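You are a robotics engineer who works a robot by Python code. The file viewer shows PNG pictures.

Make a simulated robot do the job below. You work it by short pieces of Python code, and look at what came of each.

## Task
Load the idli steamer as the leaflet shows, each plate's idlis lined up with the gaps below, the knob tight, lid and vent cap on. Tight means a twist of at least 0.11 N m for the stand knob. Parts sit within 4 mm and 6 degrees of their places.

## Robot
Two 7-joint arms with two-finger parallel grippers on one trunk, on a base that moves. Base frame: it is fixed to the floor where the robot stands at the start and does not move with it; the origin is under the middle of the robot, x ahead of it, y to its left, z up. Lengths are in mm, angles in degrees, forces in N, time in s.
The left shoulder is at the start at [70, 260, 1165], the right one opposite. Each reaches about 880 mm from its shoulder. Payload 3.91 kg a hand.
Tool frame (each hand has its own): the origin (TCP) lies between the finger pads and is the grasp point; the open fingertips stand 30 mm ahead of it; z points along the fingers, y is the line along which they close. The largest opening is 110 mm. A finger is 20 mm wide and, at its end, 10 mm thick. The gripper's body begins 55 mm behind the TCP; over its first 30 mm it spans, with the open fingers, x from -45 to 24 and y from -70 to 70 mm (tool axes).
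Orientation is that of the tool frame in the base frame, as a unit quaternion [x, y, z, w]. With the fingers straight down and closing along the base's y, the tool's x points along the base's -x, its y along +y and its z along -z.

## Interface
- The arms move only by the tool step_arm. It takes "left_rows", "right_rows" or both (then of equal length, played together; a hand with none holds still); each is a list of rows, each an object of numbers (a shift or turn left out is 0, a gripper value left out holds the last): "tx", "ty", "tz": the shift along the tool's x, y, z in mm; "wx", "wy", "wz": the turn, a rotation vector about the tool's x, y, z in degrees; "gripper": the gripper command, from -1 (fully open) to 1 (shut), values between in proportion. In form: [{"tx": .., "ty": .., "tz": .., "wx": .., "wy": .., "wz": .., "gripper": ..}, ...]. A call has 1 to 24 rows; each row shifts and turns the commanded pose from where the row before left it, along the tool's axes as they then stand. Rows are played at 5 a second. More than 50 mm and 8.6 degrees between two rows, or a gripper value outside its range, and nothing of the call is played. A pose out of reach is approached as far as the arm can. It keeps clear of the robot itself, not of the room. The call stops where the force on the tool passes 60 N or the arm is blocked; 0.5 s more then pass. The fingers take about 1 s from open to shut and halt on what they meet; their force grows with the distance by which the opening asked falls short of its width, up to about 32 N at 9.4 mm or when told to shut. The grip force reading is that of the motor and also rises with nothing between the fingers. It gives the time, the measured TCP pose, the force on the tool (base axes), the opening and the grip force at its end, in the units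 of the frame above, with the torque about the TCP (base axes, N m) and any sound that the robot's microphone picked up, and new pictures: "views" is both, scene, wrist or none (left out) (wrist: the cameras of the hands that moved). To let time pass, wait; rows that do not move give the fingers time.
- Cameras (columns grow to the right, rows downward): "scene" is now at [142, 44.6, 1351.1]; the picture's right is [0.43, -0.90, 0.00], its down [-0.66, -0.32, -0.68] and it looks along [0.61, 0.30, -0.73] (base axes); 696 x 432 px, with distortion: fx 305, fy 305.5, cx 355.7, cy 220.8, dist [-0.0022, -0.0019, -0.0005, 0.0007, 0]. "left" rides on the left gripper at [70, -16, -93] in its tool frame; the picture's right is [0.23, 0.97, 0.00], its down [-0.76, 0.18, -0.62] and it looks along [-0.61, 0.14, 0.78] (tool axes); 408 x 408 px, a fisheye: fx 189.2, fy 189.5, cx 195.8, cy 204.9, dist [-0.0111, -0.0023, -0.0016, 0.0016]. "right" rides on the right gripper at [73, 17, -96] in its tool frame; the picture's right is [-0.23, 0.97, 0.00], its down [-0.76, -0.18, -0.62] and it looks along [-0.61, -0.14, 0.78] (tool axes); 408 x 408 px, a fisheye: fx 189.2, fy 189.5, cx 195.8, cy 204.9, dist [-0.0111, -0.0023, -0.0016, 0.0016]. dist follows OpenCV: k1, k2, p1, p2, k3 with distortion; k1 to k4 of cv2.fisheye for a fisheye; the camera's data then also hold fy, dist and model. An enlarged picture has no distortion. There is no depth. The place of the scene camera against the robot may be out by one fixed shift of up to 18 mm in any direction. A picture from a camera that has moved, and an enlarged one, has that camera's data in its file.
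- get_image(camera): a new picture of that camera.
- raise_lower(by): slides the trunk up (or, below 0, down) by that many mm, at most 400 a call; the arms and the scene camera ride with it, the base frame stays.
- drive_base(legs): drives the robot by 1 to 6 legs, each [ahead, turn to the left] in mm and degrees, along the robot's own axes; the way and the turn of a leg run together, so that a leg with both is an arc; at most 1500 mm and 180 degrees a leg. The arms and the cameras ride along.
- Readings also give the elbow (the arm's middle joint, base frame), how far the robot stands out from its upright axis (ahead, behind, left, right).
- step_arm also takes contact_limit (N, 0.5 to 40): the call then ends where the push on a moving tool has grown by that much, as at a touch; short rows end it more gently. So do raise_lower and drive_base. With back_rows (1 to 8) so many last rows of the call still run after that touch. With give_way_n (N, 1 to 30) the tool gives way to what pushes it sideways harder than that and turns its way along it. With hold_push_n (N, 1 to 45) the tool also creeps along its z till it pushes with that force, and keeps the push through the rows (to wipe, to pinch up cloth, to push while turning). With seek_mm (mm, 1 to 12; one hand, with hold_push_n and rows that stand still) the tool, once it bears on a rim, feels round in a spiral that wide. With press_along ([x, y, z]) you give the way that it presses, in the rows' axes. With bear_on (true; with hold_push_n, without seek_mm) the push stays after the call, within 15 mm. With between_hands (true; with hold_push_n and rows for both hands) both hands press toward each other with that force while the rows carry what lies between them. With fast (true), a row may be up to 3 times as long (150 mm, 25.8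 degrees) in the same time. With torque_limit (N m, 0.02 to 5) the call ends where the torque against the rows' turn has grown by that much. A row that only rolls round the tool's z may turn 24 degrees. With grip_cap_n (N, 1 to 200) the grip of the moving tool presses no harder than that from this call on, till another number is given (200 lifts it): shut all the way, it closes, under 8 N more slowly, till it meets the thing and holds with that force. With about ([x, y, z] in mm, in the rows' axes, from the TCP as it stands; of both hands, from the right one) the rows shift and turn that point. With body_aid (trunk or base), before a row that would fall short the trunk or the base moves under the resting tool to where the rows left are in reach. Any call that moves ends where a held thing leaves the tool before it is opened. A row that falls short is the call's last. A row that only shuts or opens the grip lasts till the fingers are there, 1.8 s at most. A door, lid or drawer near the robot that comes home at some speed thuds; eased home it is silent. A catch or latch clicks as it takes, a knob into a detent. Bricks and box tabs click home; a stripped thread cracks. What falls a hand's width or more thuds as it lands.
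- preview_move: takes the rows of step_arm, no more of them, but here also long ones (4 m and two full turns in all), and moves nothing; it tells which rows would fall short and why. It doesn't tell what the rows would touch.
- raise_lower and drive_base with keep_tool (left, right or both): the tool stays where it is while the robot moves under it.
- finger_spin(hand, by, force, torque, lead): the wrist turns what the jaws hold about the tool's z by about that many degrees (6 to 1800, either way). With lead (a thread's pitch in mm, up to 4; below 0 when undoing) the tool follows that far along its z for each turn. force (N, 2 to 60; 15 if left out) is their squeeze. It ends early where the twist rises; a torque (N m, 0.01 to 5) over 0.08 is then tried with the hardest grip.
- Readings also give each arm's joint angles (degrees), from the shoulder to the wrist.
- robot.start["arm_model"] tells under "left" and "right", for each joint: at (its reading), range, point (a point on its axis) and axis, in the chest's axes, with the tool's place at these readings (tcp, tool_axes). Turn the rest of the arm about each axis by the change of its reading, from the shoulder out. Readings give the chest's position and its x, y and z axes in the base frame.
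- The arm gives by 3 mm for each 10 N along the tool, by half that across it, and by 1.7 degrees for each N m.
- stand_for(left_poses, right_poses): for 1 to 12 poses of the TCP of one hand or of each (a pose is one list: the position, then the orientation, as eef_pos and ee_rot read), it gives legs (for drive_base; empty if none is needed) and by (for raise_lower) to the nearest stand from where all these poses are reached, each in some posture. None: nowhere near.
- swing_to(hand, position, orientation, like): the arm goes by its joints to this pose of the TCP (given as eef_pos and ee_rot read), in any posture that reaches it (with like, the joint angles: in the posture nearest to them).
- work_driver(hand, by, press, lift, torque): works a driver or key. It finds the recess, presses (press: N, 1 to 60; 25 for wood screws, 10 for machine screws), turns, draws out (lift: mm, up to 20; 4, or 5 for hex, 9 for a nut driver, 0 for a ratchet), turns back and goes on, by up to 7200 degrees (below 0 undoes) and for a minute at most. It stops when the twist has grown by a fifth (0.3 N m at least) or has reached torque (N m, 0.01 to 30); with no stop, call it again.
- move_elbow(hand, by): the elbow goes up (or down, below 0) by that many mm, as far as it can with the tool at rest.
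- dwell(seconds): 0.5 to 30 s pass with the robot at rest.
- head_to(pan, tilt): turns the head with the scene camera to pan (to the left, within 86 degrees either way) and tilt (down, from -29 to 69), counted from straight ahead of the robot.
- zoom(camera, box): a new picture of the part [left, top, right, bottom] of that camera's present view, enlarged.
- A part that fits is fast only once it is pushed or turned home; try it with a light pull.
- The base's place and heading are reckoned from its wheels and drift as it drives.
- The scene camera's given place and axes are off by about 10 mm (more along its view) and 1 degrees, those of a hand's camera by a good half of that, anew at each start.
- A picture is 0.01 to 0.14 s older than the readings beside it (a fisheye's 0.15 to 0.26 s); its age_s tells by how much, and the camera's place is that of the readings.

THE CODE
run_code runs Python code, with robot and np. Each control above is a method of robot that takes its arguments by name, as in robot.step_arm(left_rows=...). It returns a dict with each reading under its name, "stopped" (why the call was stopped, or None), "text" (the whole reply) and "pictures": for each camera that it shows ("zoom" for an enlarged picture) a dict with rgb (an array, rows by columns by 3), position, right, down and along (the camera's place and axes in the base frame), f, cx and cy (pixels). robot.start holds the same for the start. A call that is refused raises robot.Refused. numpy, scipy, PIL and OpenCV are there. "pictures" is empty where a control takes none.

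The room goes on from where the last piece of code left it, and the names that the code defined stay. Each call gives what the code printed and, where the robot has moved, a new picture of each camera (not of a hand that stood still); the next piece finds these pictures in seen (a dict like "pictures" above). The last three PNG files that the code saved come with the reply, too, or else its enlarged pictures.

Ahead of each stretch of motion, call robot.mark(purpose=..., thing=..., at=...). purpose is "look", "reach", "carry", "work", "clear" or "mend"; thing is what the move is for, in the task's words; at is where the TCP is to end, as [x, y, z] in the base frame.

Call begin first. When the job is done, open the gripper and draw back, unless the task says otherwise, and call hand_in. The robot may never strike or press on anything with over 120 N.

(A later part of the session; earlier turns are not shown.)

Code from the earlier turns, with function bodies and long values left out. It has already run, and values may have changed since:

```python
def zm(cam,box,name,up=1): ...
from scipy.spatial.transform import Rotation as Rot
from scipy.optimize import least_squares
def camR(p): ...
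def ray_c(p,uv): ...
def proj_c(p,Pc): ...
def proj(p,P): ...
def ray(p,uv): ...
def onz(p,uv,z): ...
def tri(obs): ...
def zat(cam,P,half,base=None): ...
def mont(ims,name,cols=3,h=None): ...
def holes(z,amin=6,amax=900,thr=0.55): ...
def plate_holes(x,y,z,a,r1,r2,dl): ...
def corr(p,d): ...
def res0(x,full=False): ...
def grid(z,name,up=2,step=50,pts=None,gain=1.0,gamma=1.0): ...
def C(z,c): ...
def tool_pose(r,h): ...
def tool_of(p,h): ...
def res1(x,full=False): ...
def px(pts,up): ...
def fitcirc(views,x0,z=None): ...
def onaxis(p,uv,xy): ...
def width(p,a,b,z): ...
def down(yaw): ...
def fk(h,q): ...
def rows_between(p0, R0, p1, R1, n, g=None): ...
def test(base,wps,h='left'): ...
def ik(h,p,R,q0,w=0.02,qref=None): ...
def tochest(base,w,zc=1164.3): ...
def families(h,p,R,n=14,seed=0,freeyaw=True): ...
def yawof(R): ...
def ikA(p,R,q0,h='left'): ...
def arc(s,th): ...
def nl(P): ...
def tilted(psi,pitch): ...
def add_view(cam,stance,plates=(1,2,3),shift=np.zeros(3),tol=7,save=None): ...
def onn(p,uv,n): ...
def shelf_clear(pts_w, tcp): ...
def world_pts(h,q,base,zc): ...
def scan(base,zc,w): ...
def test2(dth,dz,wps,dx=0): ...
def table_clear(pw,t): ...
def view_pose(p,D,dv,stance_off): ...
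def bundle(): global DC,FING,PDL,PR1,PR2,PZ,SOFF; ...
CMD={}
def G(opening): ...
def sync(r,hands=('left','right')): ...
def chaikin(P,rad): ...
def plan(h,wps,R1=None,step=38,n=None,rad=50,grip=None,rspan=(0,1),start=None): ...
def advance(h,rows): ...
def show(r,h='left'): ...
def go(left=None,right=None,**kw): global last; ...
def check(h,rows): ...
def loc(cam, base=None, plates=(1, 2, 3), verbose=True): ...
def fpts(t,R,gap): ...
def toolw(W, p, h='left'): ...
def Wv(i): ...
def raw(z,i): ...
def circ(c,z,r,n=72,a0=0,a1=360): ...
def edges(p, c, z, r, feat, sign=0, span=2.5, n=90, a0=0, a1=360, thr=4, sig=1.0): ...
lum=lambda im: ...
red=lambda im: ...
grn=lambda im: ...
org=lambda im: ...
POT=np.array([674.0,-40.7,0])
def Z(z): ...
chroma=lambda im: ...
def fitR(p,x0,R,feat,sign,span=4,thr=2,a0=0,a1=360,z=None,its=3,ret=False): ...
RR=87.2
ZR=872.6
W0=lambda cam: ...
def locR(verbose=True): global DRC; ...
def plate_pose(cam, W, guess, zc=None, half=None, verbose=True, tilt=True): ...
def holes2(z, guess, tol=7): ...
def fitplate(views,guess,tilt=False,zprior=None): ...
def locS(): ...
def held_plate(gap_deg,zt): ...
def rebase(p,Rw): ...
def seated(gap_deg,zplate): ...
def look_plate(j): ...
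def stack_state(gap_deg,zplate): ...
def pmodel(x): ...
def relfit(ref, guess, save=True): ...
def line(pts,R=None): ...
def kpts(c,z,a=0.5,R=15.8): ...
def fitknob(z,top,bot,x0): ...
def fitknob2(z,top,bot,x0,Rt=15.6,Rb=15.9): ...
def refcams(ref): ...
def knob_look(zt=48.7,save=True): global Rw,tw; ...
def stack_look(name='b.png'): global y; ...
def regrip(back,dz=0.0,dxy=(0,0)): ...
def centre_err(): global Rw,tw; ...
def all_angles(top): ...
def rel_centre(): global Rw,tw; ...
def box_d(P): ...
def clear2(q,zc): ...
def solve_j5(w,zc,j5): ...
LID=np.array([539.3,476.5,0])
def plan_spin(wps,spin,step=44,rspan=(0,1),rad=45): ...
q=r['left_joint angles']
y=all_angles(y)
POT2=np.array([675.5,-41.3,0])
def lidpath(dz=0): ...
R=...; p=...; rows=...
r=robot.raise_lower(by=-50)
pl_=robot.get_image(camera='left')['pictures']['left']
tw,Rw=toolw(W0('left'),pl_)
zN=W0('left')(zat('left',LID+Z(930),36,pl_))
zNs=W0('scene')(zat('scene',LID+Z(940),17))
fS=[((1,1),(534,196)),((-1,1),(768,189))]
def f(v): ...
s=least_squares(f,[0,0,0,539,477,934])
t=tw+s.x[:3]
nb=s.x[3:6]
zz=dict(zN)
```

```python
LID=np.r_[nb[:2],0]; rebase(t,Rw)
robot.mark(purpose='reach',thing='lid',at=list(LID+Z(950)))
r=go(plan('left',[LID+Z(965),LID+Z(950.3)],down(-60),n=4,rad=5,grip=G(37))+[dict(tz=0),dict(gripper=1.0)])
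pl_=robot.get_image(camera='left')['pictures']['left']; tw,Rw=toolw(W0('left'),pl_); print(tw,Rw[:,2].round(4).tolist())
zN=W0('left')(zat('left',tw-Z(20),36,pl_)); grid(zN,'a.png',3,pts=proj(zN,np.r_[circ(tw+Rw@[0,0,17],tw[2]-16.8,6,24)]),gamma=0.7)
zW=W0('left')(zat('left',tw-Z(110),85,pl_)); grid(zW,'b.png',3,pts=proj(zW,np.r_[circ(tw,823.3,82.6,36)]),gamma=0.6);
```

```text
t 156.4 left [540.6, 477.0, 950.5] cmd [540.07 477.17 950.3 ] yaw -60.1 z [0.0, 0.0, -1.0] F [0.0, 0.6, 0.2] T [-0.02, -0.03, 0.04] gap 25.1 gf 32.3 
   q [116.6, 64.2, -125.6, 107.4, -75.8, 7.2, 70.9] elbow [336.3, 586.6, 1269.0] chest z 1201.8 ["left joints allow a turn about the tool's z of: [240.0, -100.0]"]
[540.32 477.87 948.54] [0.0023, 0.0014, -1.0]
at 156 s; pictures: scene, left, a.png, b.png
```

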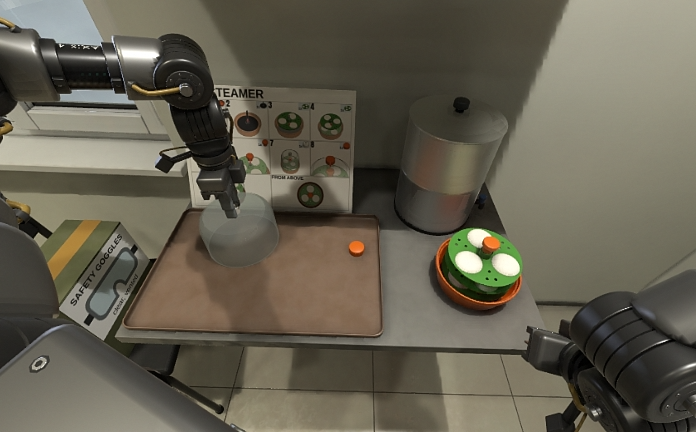

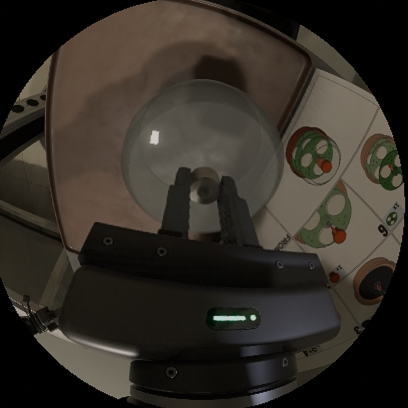

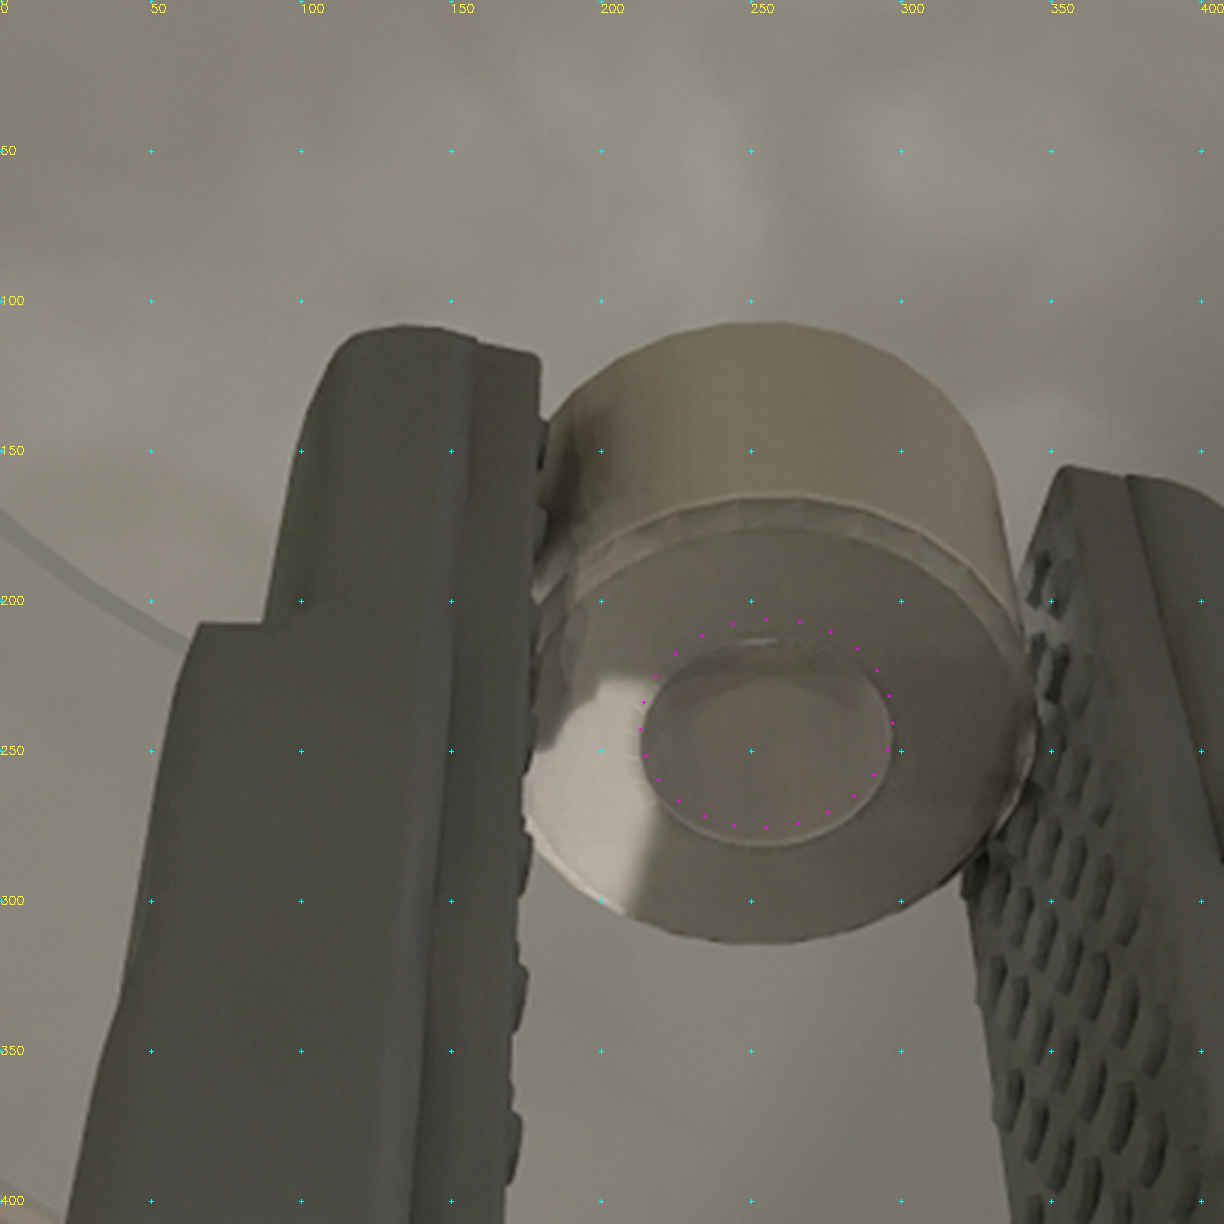

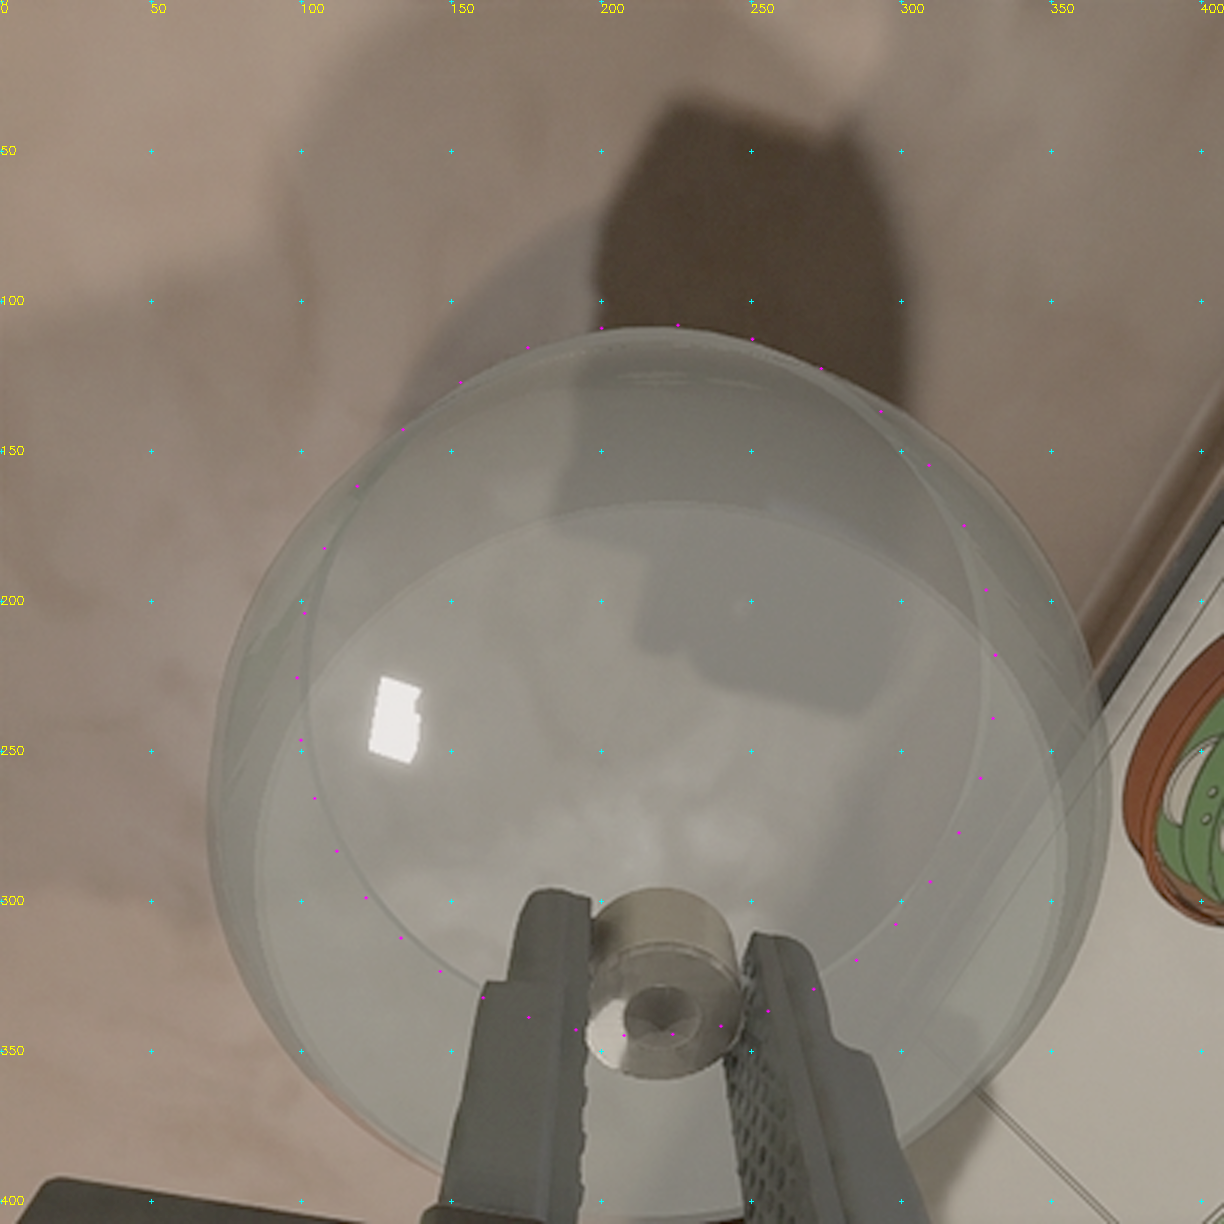

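```python
rebase([LID[0],LID[1],949.5],Rw)
robot.mark(purpose='carry',thing='lid',at=list(POT2+Z(993)))
wp=lidpath(); wp[-1]=POT2+Z(1056)
rows=plan('left',wp,down(-60),rad=32,step=36); print(len(rows)); check('left',rows)
p,R=CMD['left']; out=[]
for w in rows:
    p=p+R.apply([w['tx'],w['ty'],w['tz']]); R=R*Rot.from_rotvec([w['wx'],w['wy'],w['wz']],degrees=True); out.append((round(np.linalg.norm(p[:2]-POT2[:2])),round(p[2]-127)))
print(out)
assert all(z>=(958 if 60<d<108 else 925 if d<165 else 880 if d<180 else 0) for d,z in out)
r=go(rows+[dict(tz=0)] if len(rows)<24 else rows)
```

```text
21
[(536, 834), (528, 854), (496, 859), (464, 861), (432, 862), (401, 863), (370, 864), (340, 865), (312, 866), (284, 868), (254, 880), (225, 899), (196, 919), (169, 941), (141, 962), (107, 970), (72, 971), (37, 971), (4, 963), (0, 941), (0, 929)]
t 161.2 left [678.7, -43.1, 1057.6] cmd [ 675.5  -41.3 1056. ] yaw -59.9 z [-0.004, 0.0, -1.0] F [-0.1, -0.2, -1.8] T [-0.01, 0.0, -0.01] gap 25.1 gf 32.1 
   q [115.8, -16.5, -123.0, 54.5, -70.6, 43.3, 101.6] elbow [486.6, 127.3, 1335.9] chest z 1199.2 ["left joints allow a turn about the tool's z of: [300.0, -80.0]"]
at 161 s; pictures: scene, left
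```

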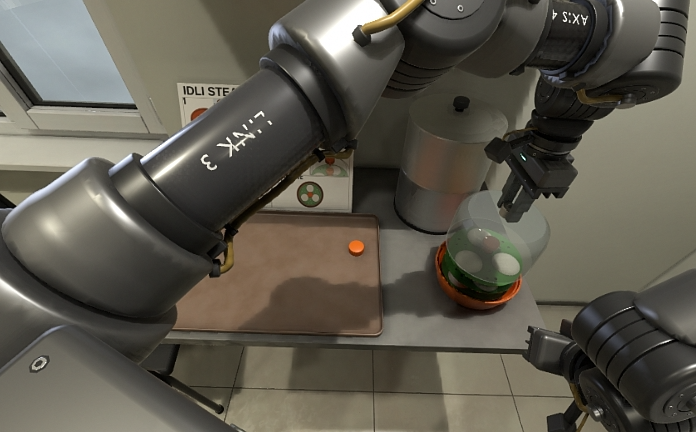

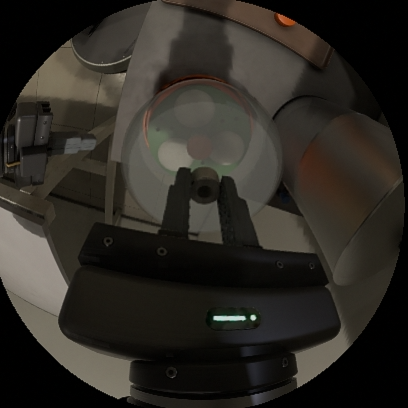

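```python
def potcams():
    # both fixed cameras placed by the pot's near rim; in this frame the pot is at POT
    base=robot.get_image(camera='scene')['pictures']['scene']
    z=W0('scene')(zat('scene',POT+Z(ZR),50,base)); a=fitR(z,POT2+Z(ZR),RR,chroma,-1,span=3,z=ZR,a0=95,a1=275); print('  scene rim',a)
    d=np.r_[POT[:2]-a[:2],0]
    def Ws(p): q=W0('scene')(p); q['position']=q['position']+d; return q
    return Ws
Ws=potcams(); DRC=np.array([-0.5,2.3,-1]); Wr=locR()
pl_=robot.get_image(camera='left')['pictures']['left']; tw,Rw=toolw(W0('left'),pl_); print(tw,Rw[:,2].round(4).tolist())
zS=Ws(zat('scene',POT+Z(935),56)); zR=Wr(zat('right',POT+Z(905),66))
c0=tw+[-1.5,0.6,0]+Rw@[0,0,126]; print(c0)
pts=np.r_[circ(c0,c0[2],82.5,36),circ(POT,ZR,RR,36)]
grid(zS,'a.png',2,pts=proj(zS,pts),gamma=0.7); grid(zR,'b.png',3,pts=proj(zR,pts),gamma=0.7)
zW=W0('left')(zat('left',tw-Z(110),85,pl_)); grid(zW,'c.png',3,pts=proj(zW,circ(tw+Rw@[0,0,126],tw[2]-126,82.5,36)),gamma=0.6);
```

```text
scene rim [675.43 -41.19 872.6   87.21   0.05  58.  ]
right shift [-1.89  2.53  1.44] 0.15130757298264585 45
[ 680.05  -42.74 1056.5 ] [-0.0025, -0.0005, -1.0]
[678.24 -42.2  930.51]
at 161 s; pictures: a.png, b.png, c.png
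```

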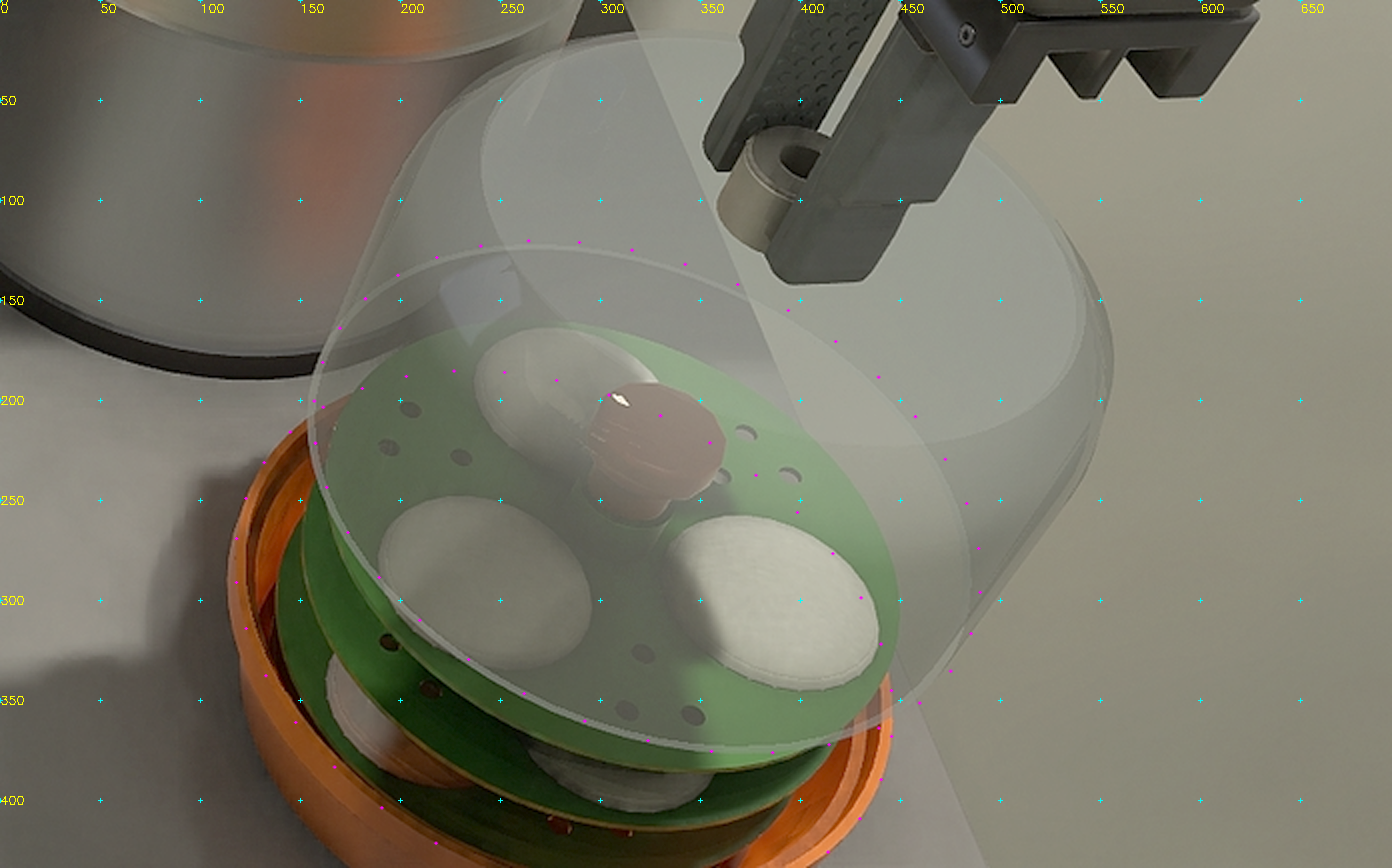

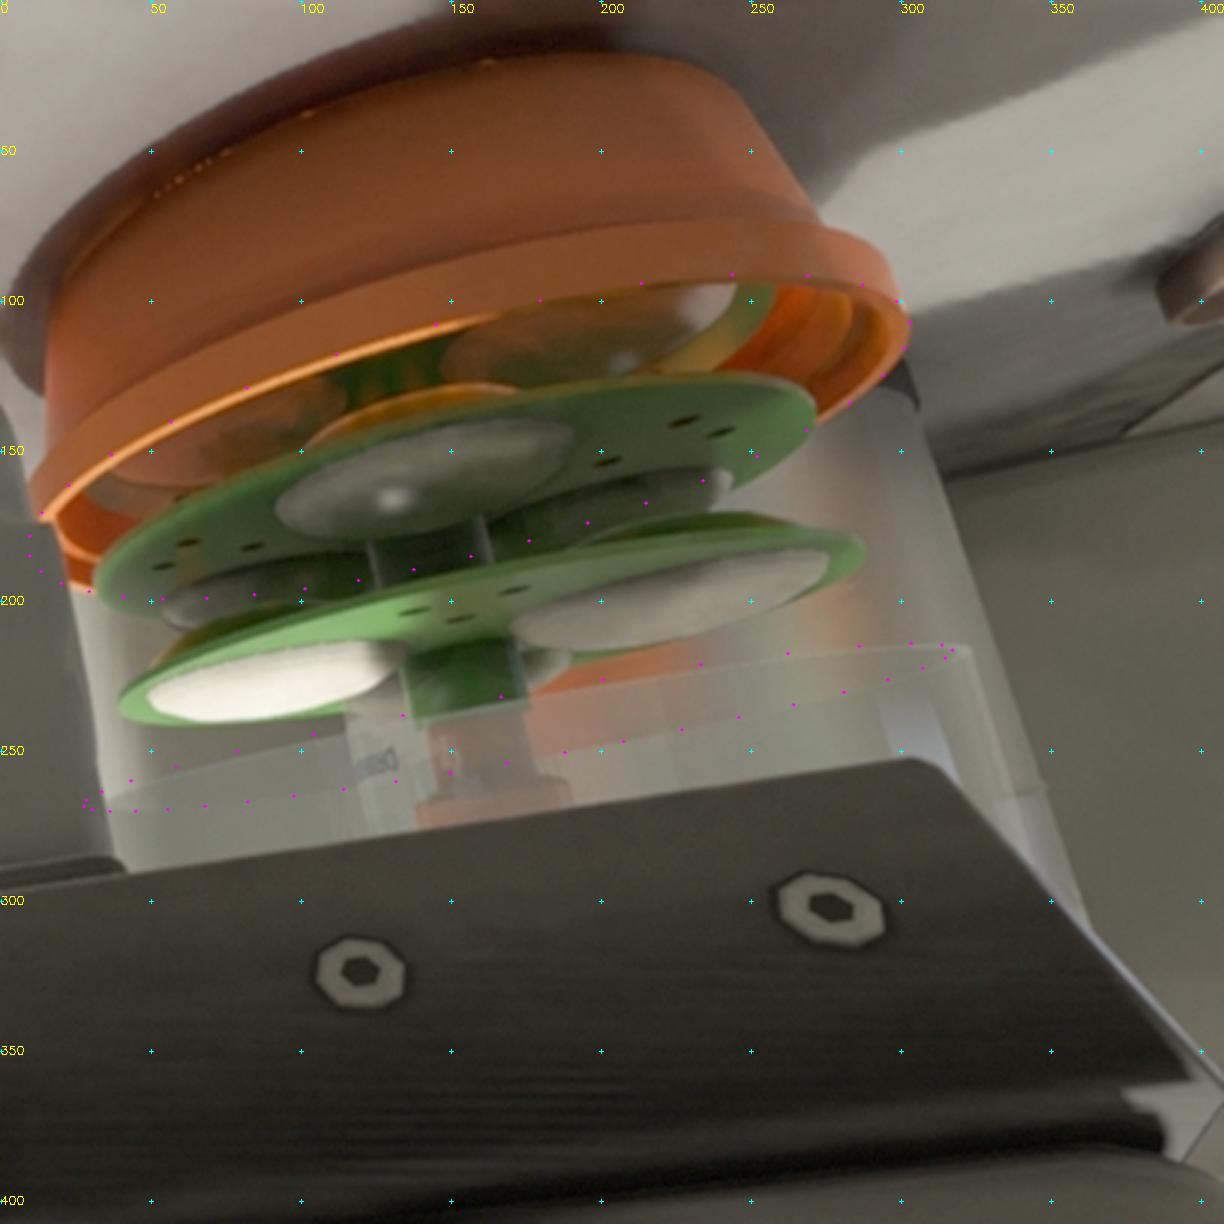

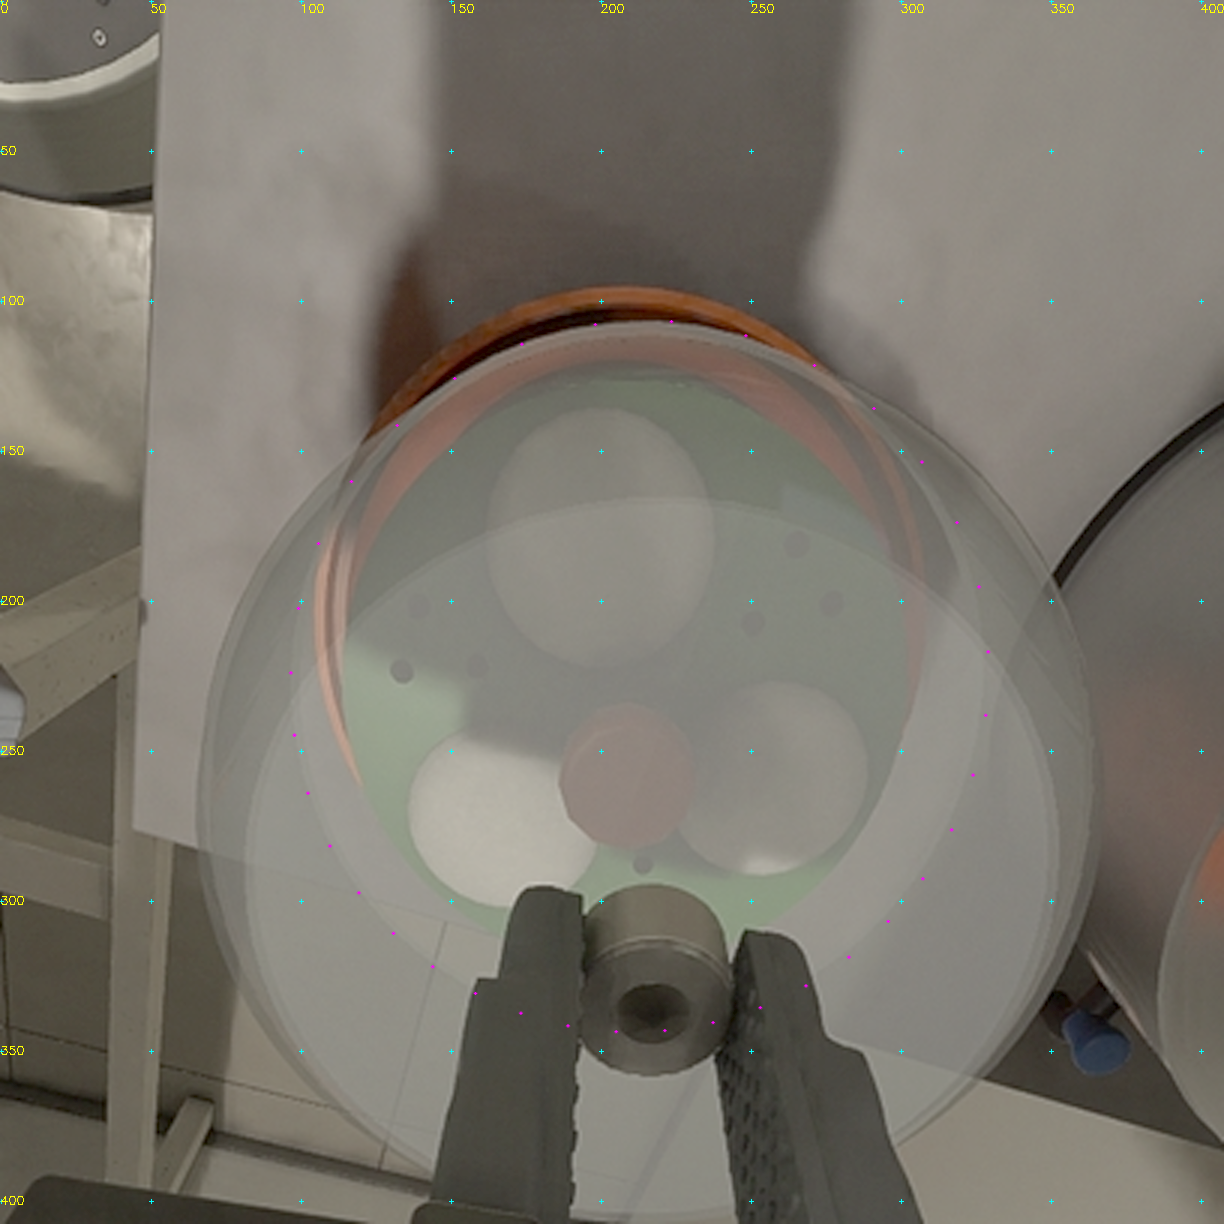

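```python
CMD['left'][0]=np.array([677.4,-40.5,931.5])   # the centre of the lid's lower edge
robot.mark(purpose='carry',thing='lid',at=list(POT2+Z(993)))
r=go(line([POT+Z(926),POT+Z(912),POT+Z(897),POT+Z(884),POT+Z(878)])+[dict(tz=0)],contact_limit=4)
Ws=potcams(); Wr=locR()
zS=Ws(zat('scene',POT+Z(880),46)); zR=Wr(zat('right',POT+Z(880),62))
pts=np.r_[circ(POT,878,82.5,36),circ(POT,ZR,RR,36)]
grid(zS,'a.png',2,pts=proj(zS,pts),gamma=0.8); grid(zR,'b.png',3,pts=proj(zR,pts),gamma=0.8)
pl_=robot.get_image(camera='left')['pictures']['left']; tw,Rw=toolw(W0('left'),pl_)
zW=W0('left')(zat('left',tw-Z(120),62,pl_)); a=fitR(zW,POT2+Z(ZR-1),RR,chroma,-1,span=6,thr=1); print('rim left',a,'lid centre - rim',tw+Rw@[0,0,126]-a[:3])
grid(zW,'c.png',3,pts=proj(zW,np.r_[circ(tw+Rw@[0,0,126],tw[2]-126,82.5,36),circ(a,a[2],RR,36)]),gamma=0.8);
```

```text
t 163.9 left [673.0, -39.6, 1003.5] cmd [674.  -40.7 878. ] yaw -59.9 z [-0.004, 0.0, -1.0] F [0.7, 0.3, 0.3] T [-0.01, 0.0, 0.01] gap 25.1 gf 32.3 
   q [110.8, -14.6, -122.3, 59.3, -66.8, 36.3, 106.1] elbow [502.5, 139.3, 1313.7] chest z 1199.9 ["left joints allow a turn about the tool's z of: [300.0, -70.0]"]
  scene rim [675.47 -41.16 872.6   87.22   0.05  56.  ]
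right shift [-2.39  1.17  1.62] 0.09948293908272712 37
rim left [675.3  -41.83 871.39  87.2    0.05  44.  ] lid centre - rim [-1.07  2.79  5.7 ]
at 164 s; pictures: scene, left, a.png, b.png, c.png
```

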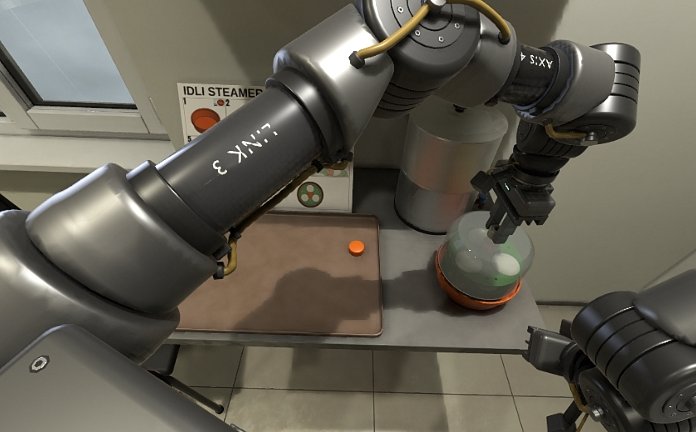

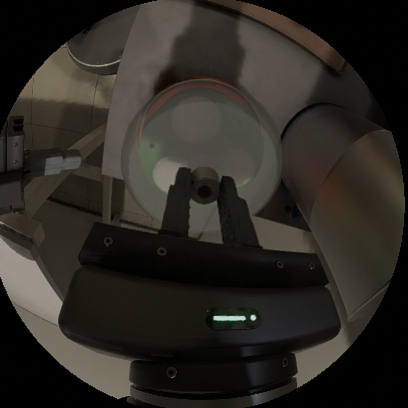

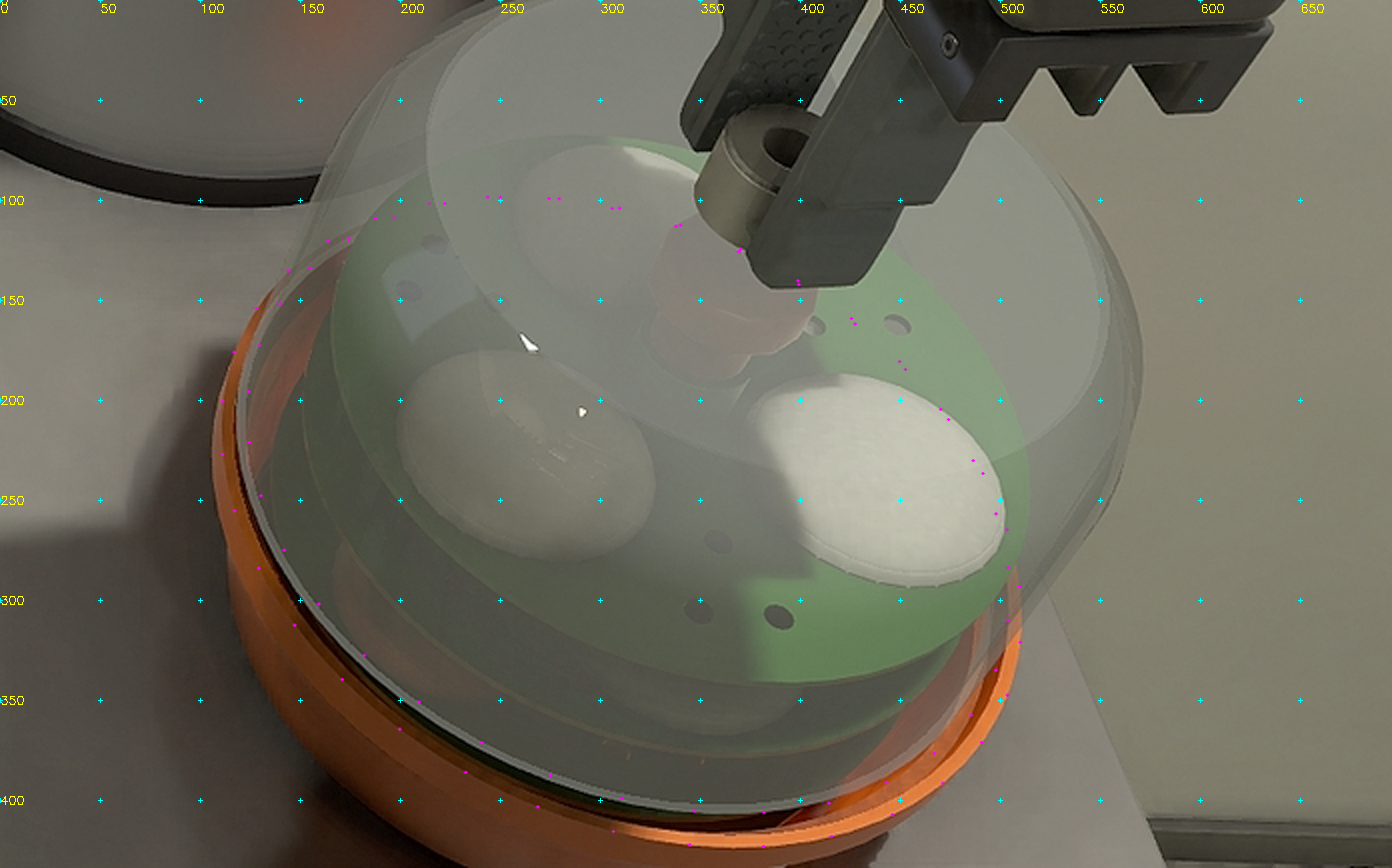

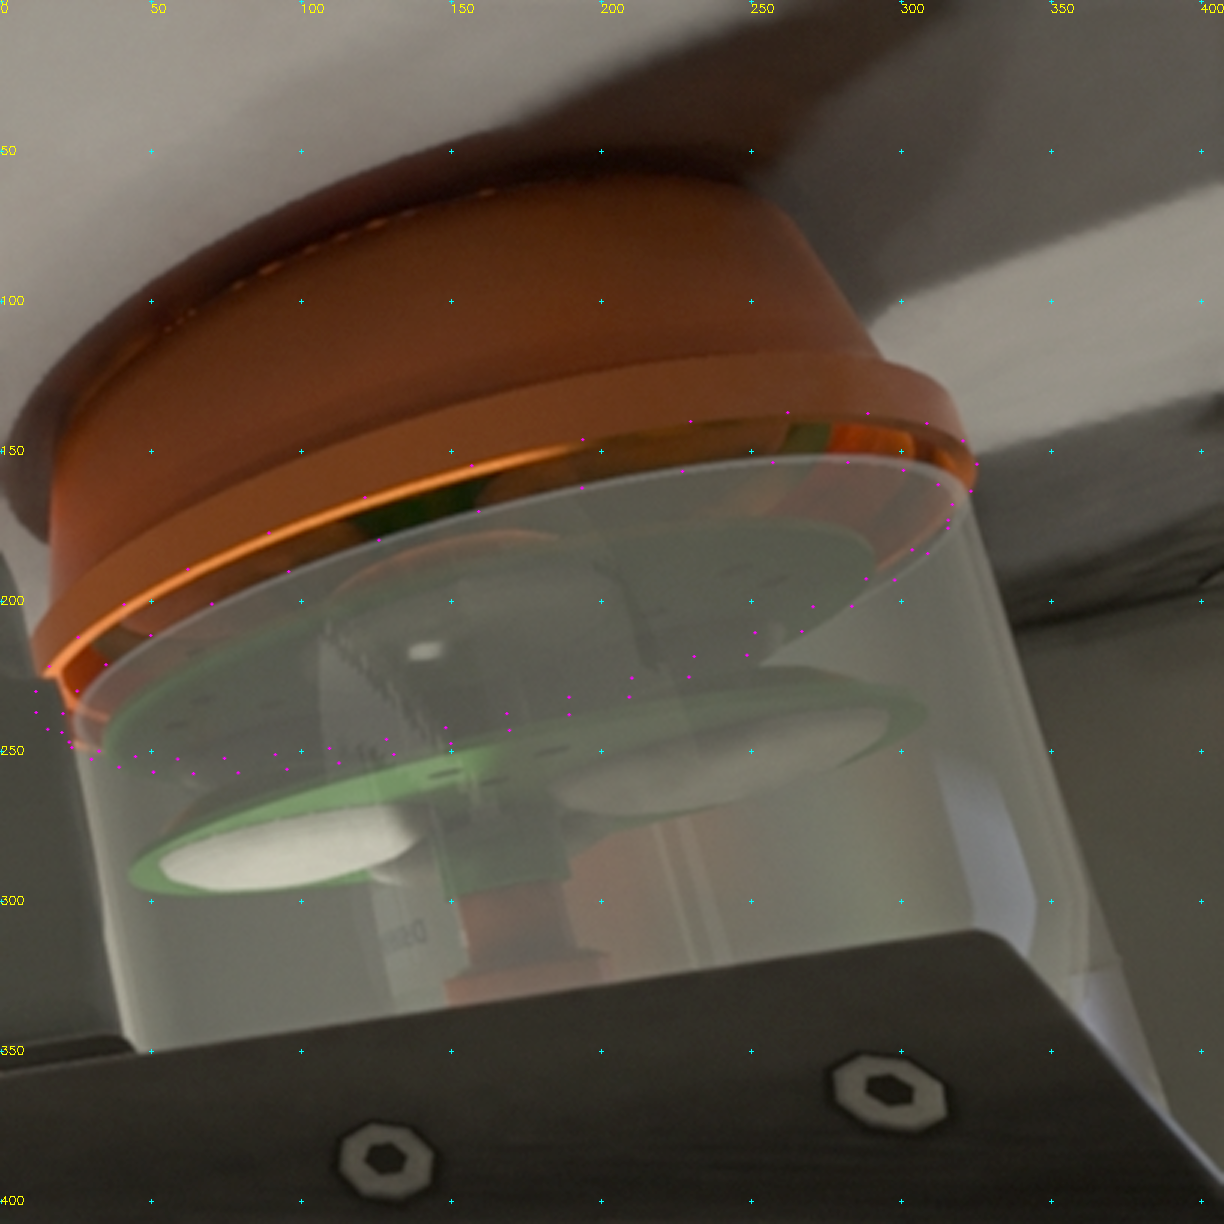

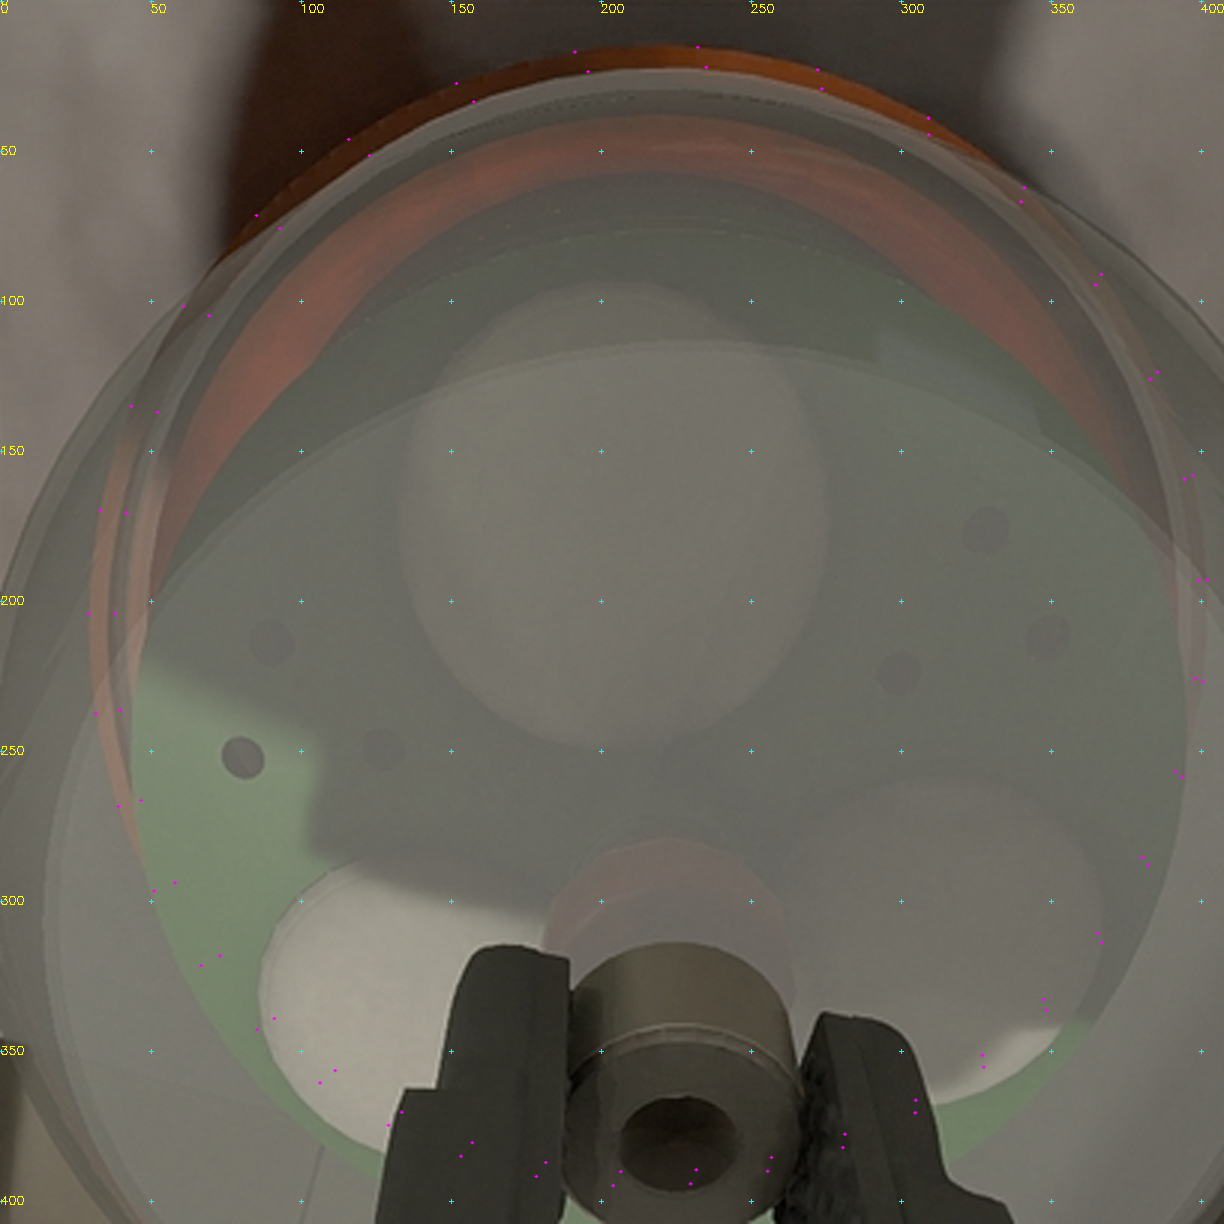

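```python
CMD['left'][0]=POT+[-1.2,2.7,ZR+5.7]
robot.mark(purpose='carry',thing='lid',at=list(POT2+Z(992)))
r=go(line([POT+Z(877),POT+Z(875.5),POT+Z(873),POT+Z(870),POT+Z(867.5),POT+Z(865),POT+Z(862.5),POT+Z(860)]),contact_limit=6)
r=robot.dwell(seconds=0.5); show(r)
def lid_look():
    global tw,Rw
    pl_=robot.get_image(camera='left')['pictures']['left']; tw,Rw=toolw(W0('left'),pl_)
    zW=W0('left')(zat('left',tw-Z(120),64,pl_)); a=fitR(zW,POT2+Z(ZR-1),RR,chroma,-1,span=6,thr=1); e=tw+Rw@[0,0,126]-a[:3]; print('rim left',a,'lid centre - rim',e)
    Ws=potcams(); Wr=locR()
    zS=Ws(zat('scene',POT+Z(880),46)); zR=Wr(zat('right',POT+Z(880),62))
    grid(zS,'a.png',2,gamma=0.8,step=0); grid(zR,'b.png',3,gamma=0.8,step=0); return e
e=lid_look()
```

```text
t 166.1 left [675.6, -43.5, 993.1] cmd [675.6 -43.5 993.1] yaw -59.8 z [0.002, -0.001, -1.0] F [1.4, 1.4, 0.1] T [0.02, 0.0, -0.03] gap 25.1 gf 31.9 
   q [109.4, -15.2, -122.4, 58.6, -66.4, 35.0, 106.3] elbow [502.0, 134.5, 1302.6] chest z 1199.8 ["left joints allow a turn about the tool's z of: [300.0, -80.0]", "stopped in row 8 (left hand): the force on the tool changed by as much as was asked; the commanded pose now lies on the row's line, as far along as the tool got"]
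t 166.6 left [676.0, -43.5, 993.2] cmd [675.6 -43.5 993.1] yaw -59.8 z [0.0, 0.0, -1.0] F [0.2, 1.1, 0.9] T [0.09, -0.18, 0.04] gap 25.1 gf 31.8 
   q [109.4, -15.3, -122.5, 58.3, -66.4, 35.3, 106.1] elbow [501.3, 134.3, 1302.9] chest z 1199.9 []
rim left [675.13 -41.05 871.89  87.2    0.05  40.  ] lid centre - rim [-0.07 -0.93 -5.62]
  scene rim [675.56 -41.22 872.6   87.26   0.06  56.  ]
right shift [-2.43  1.43  1.67] 0.10871933506248811 39
at 167 s; pictures: scene, left, a.png, b.png
```

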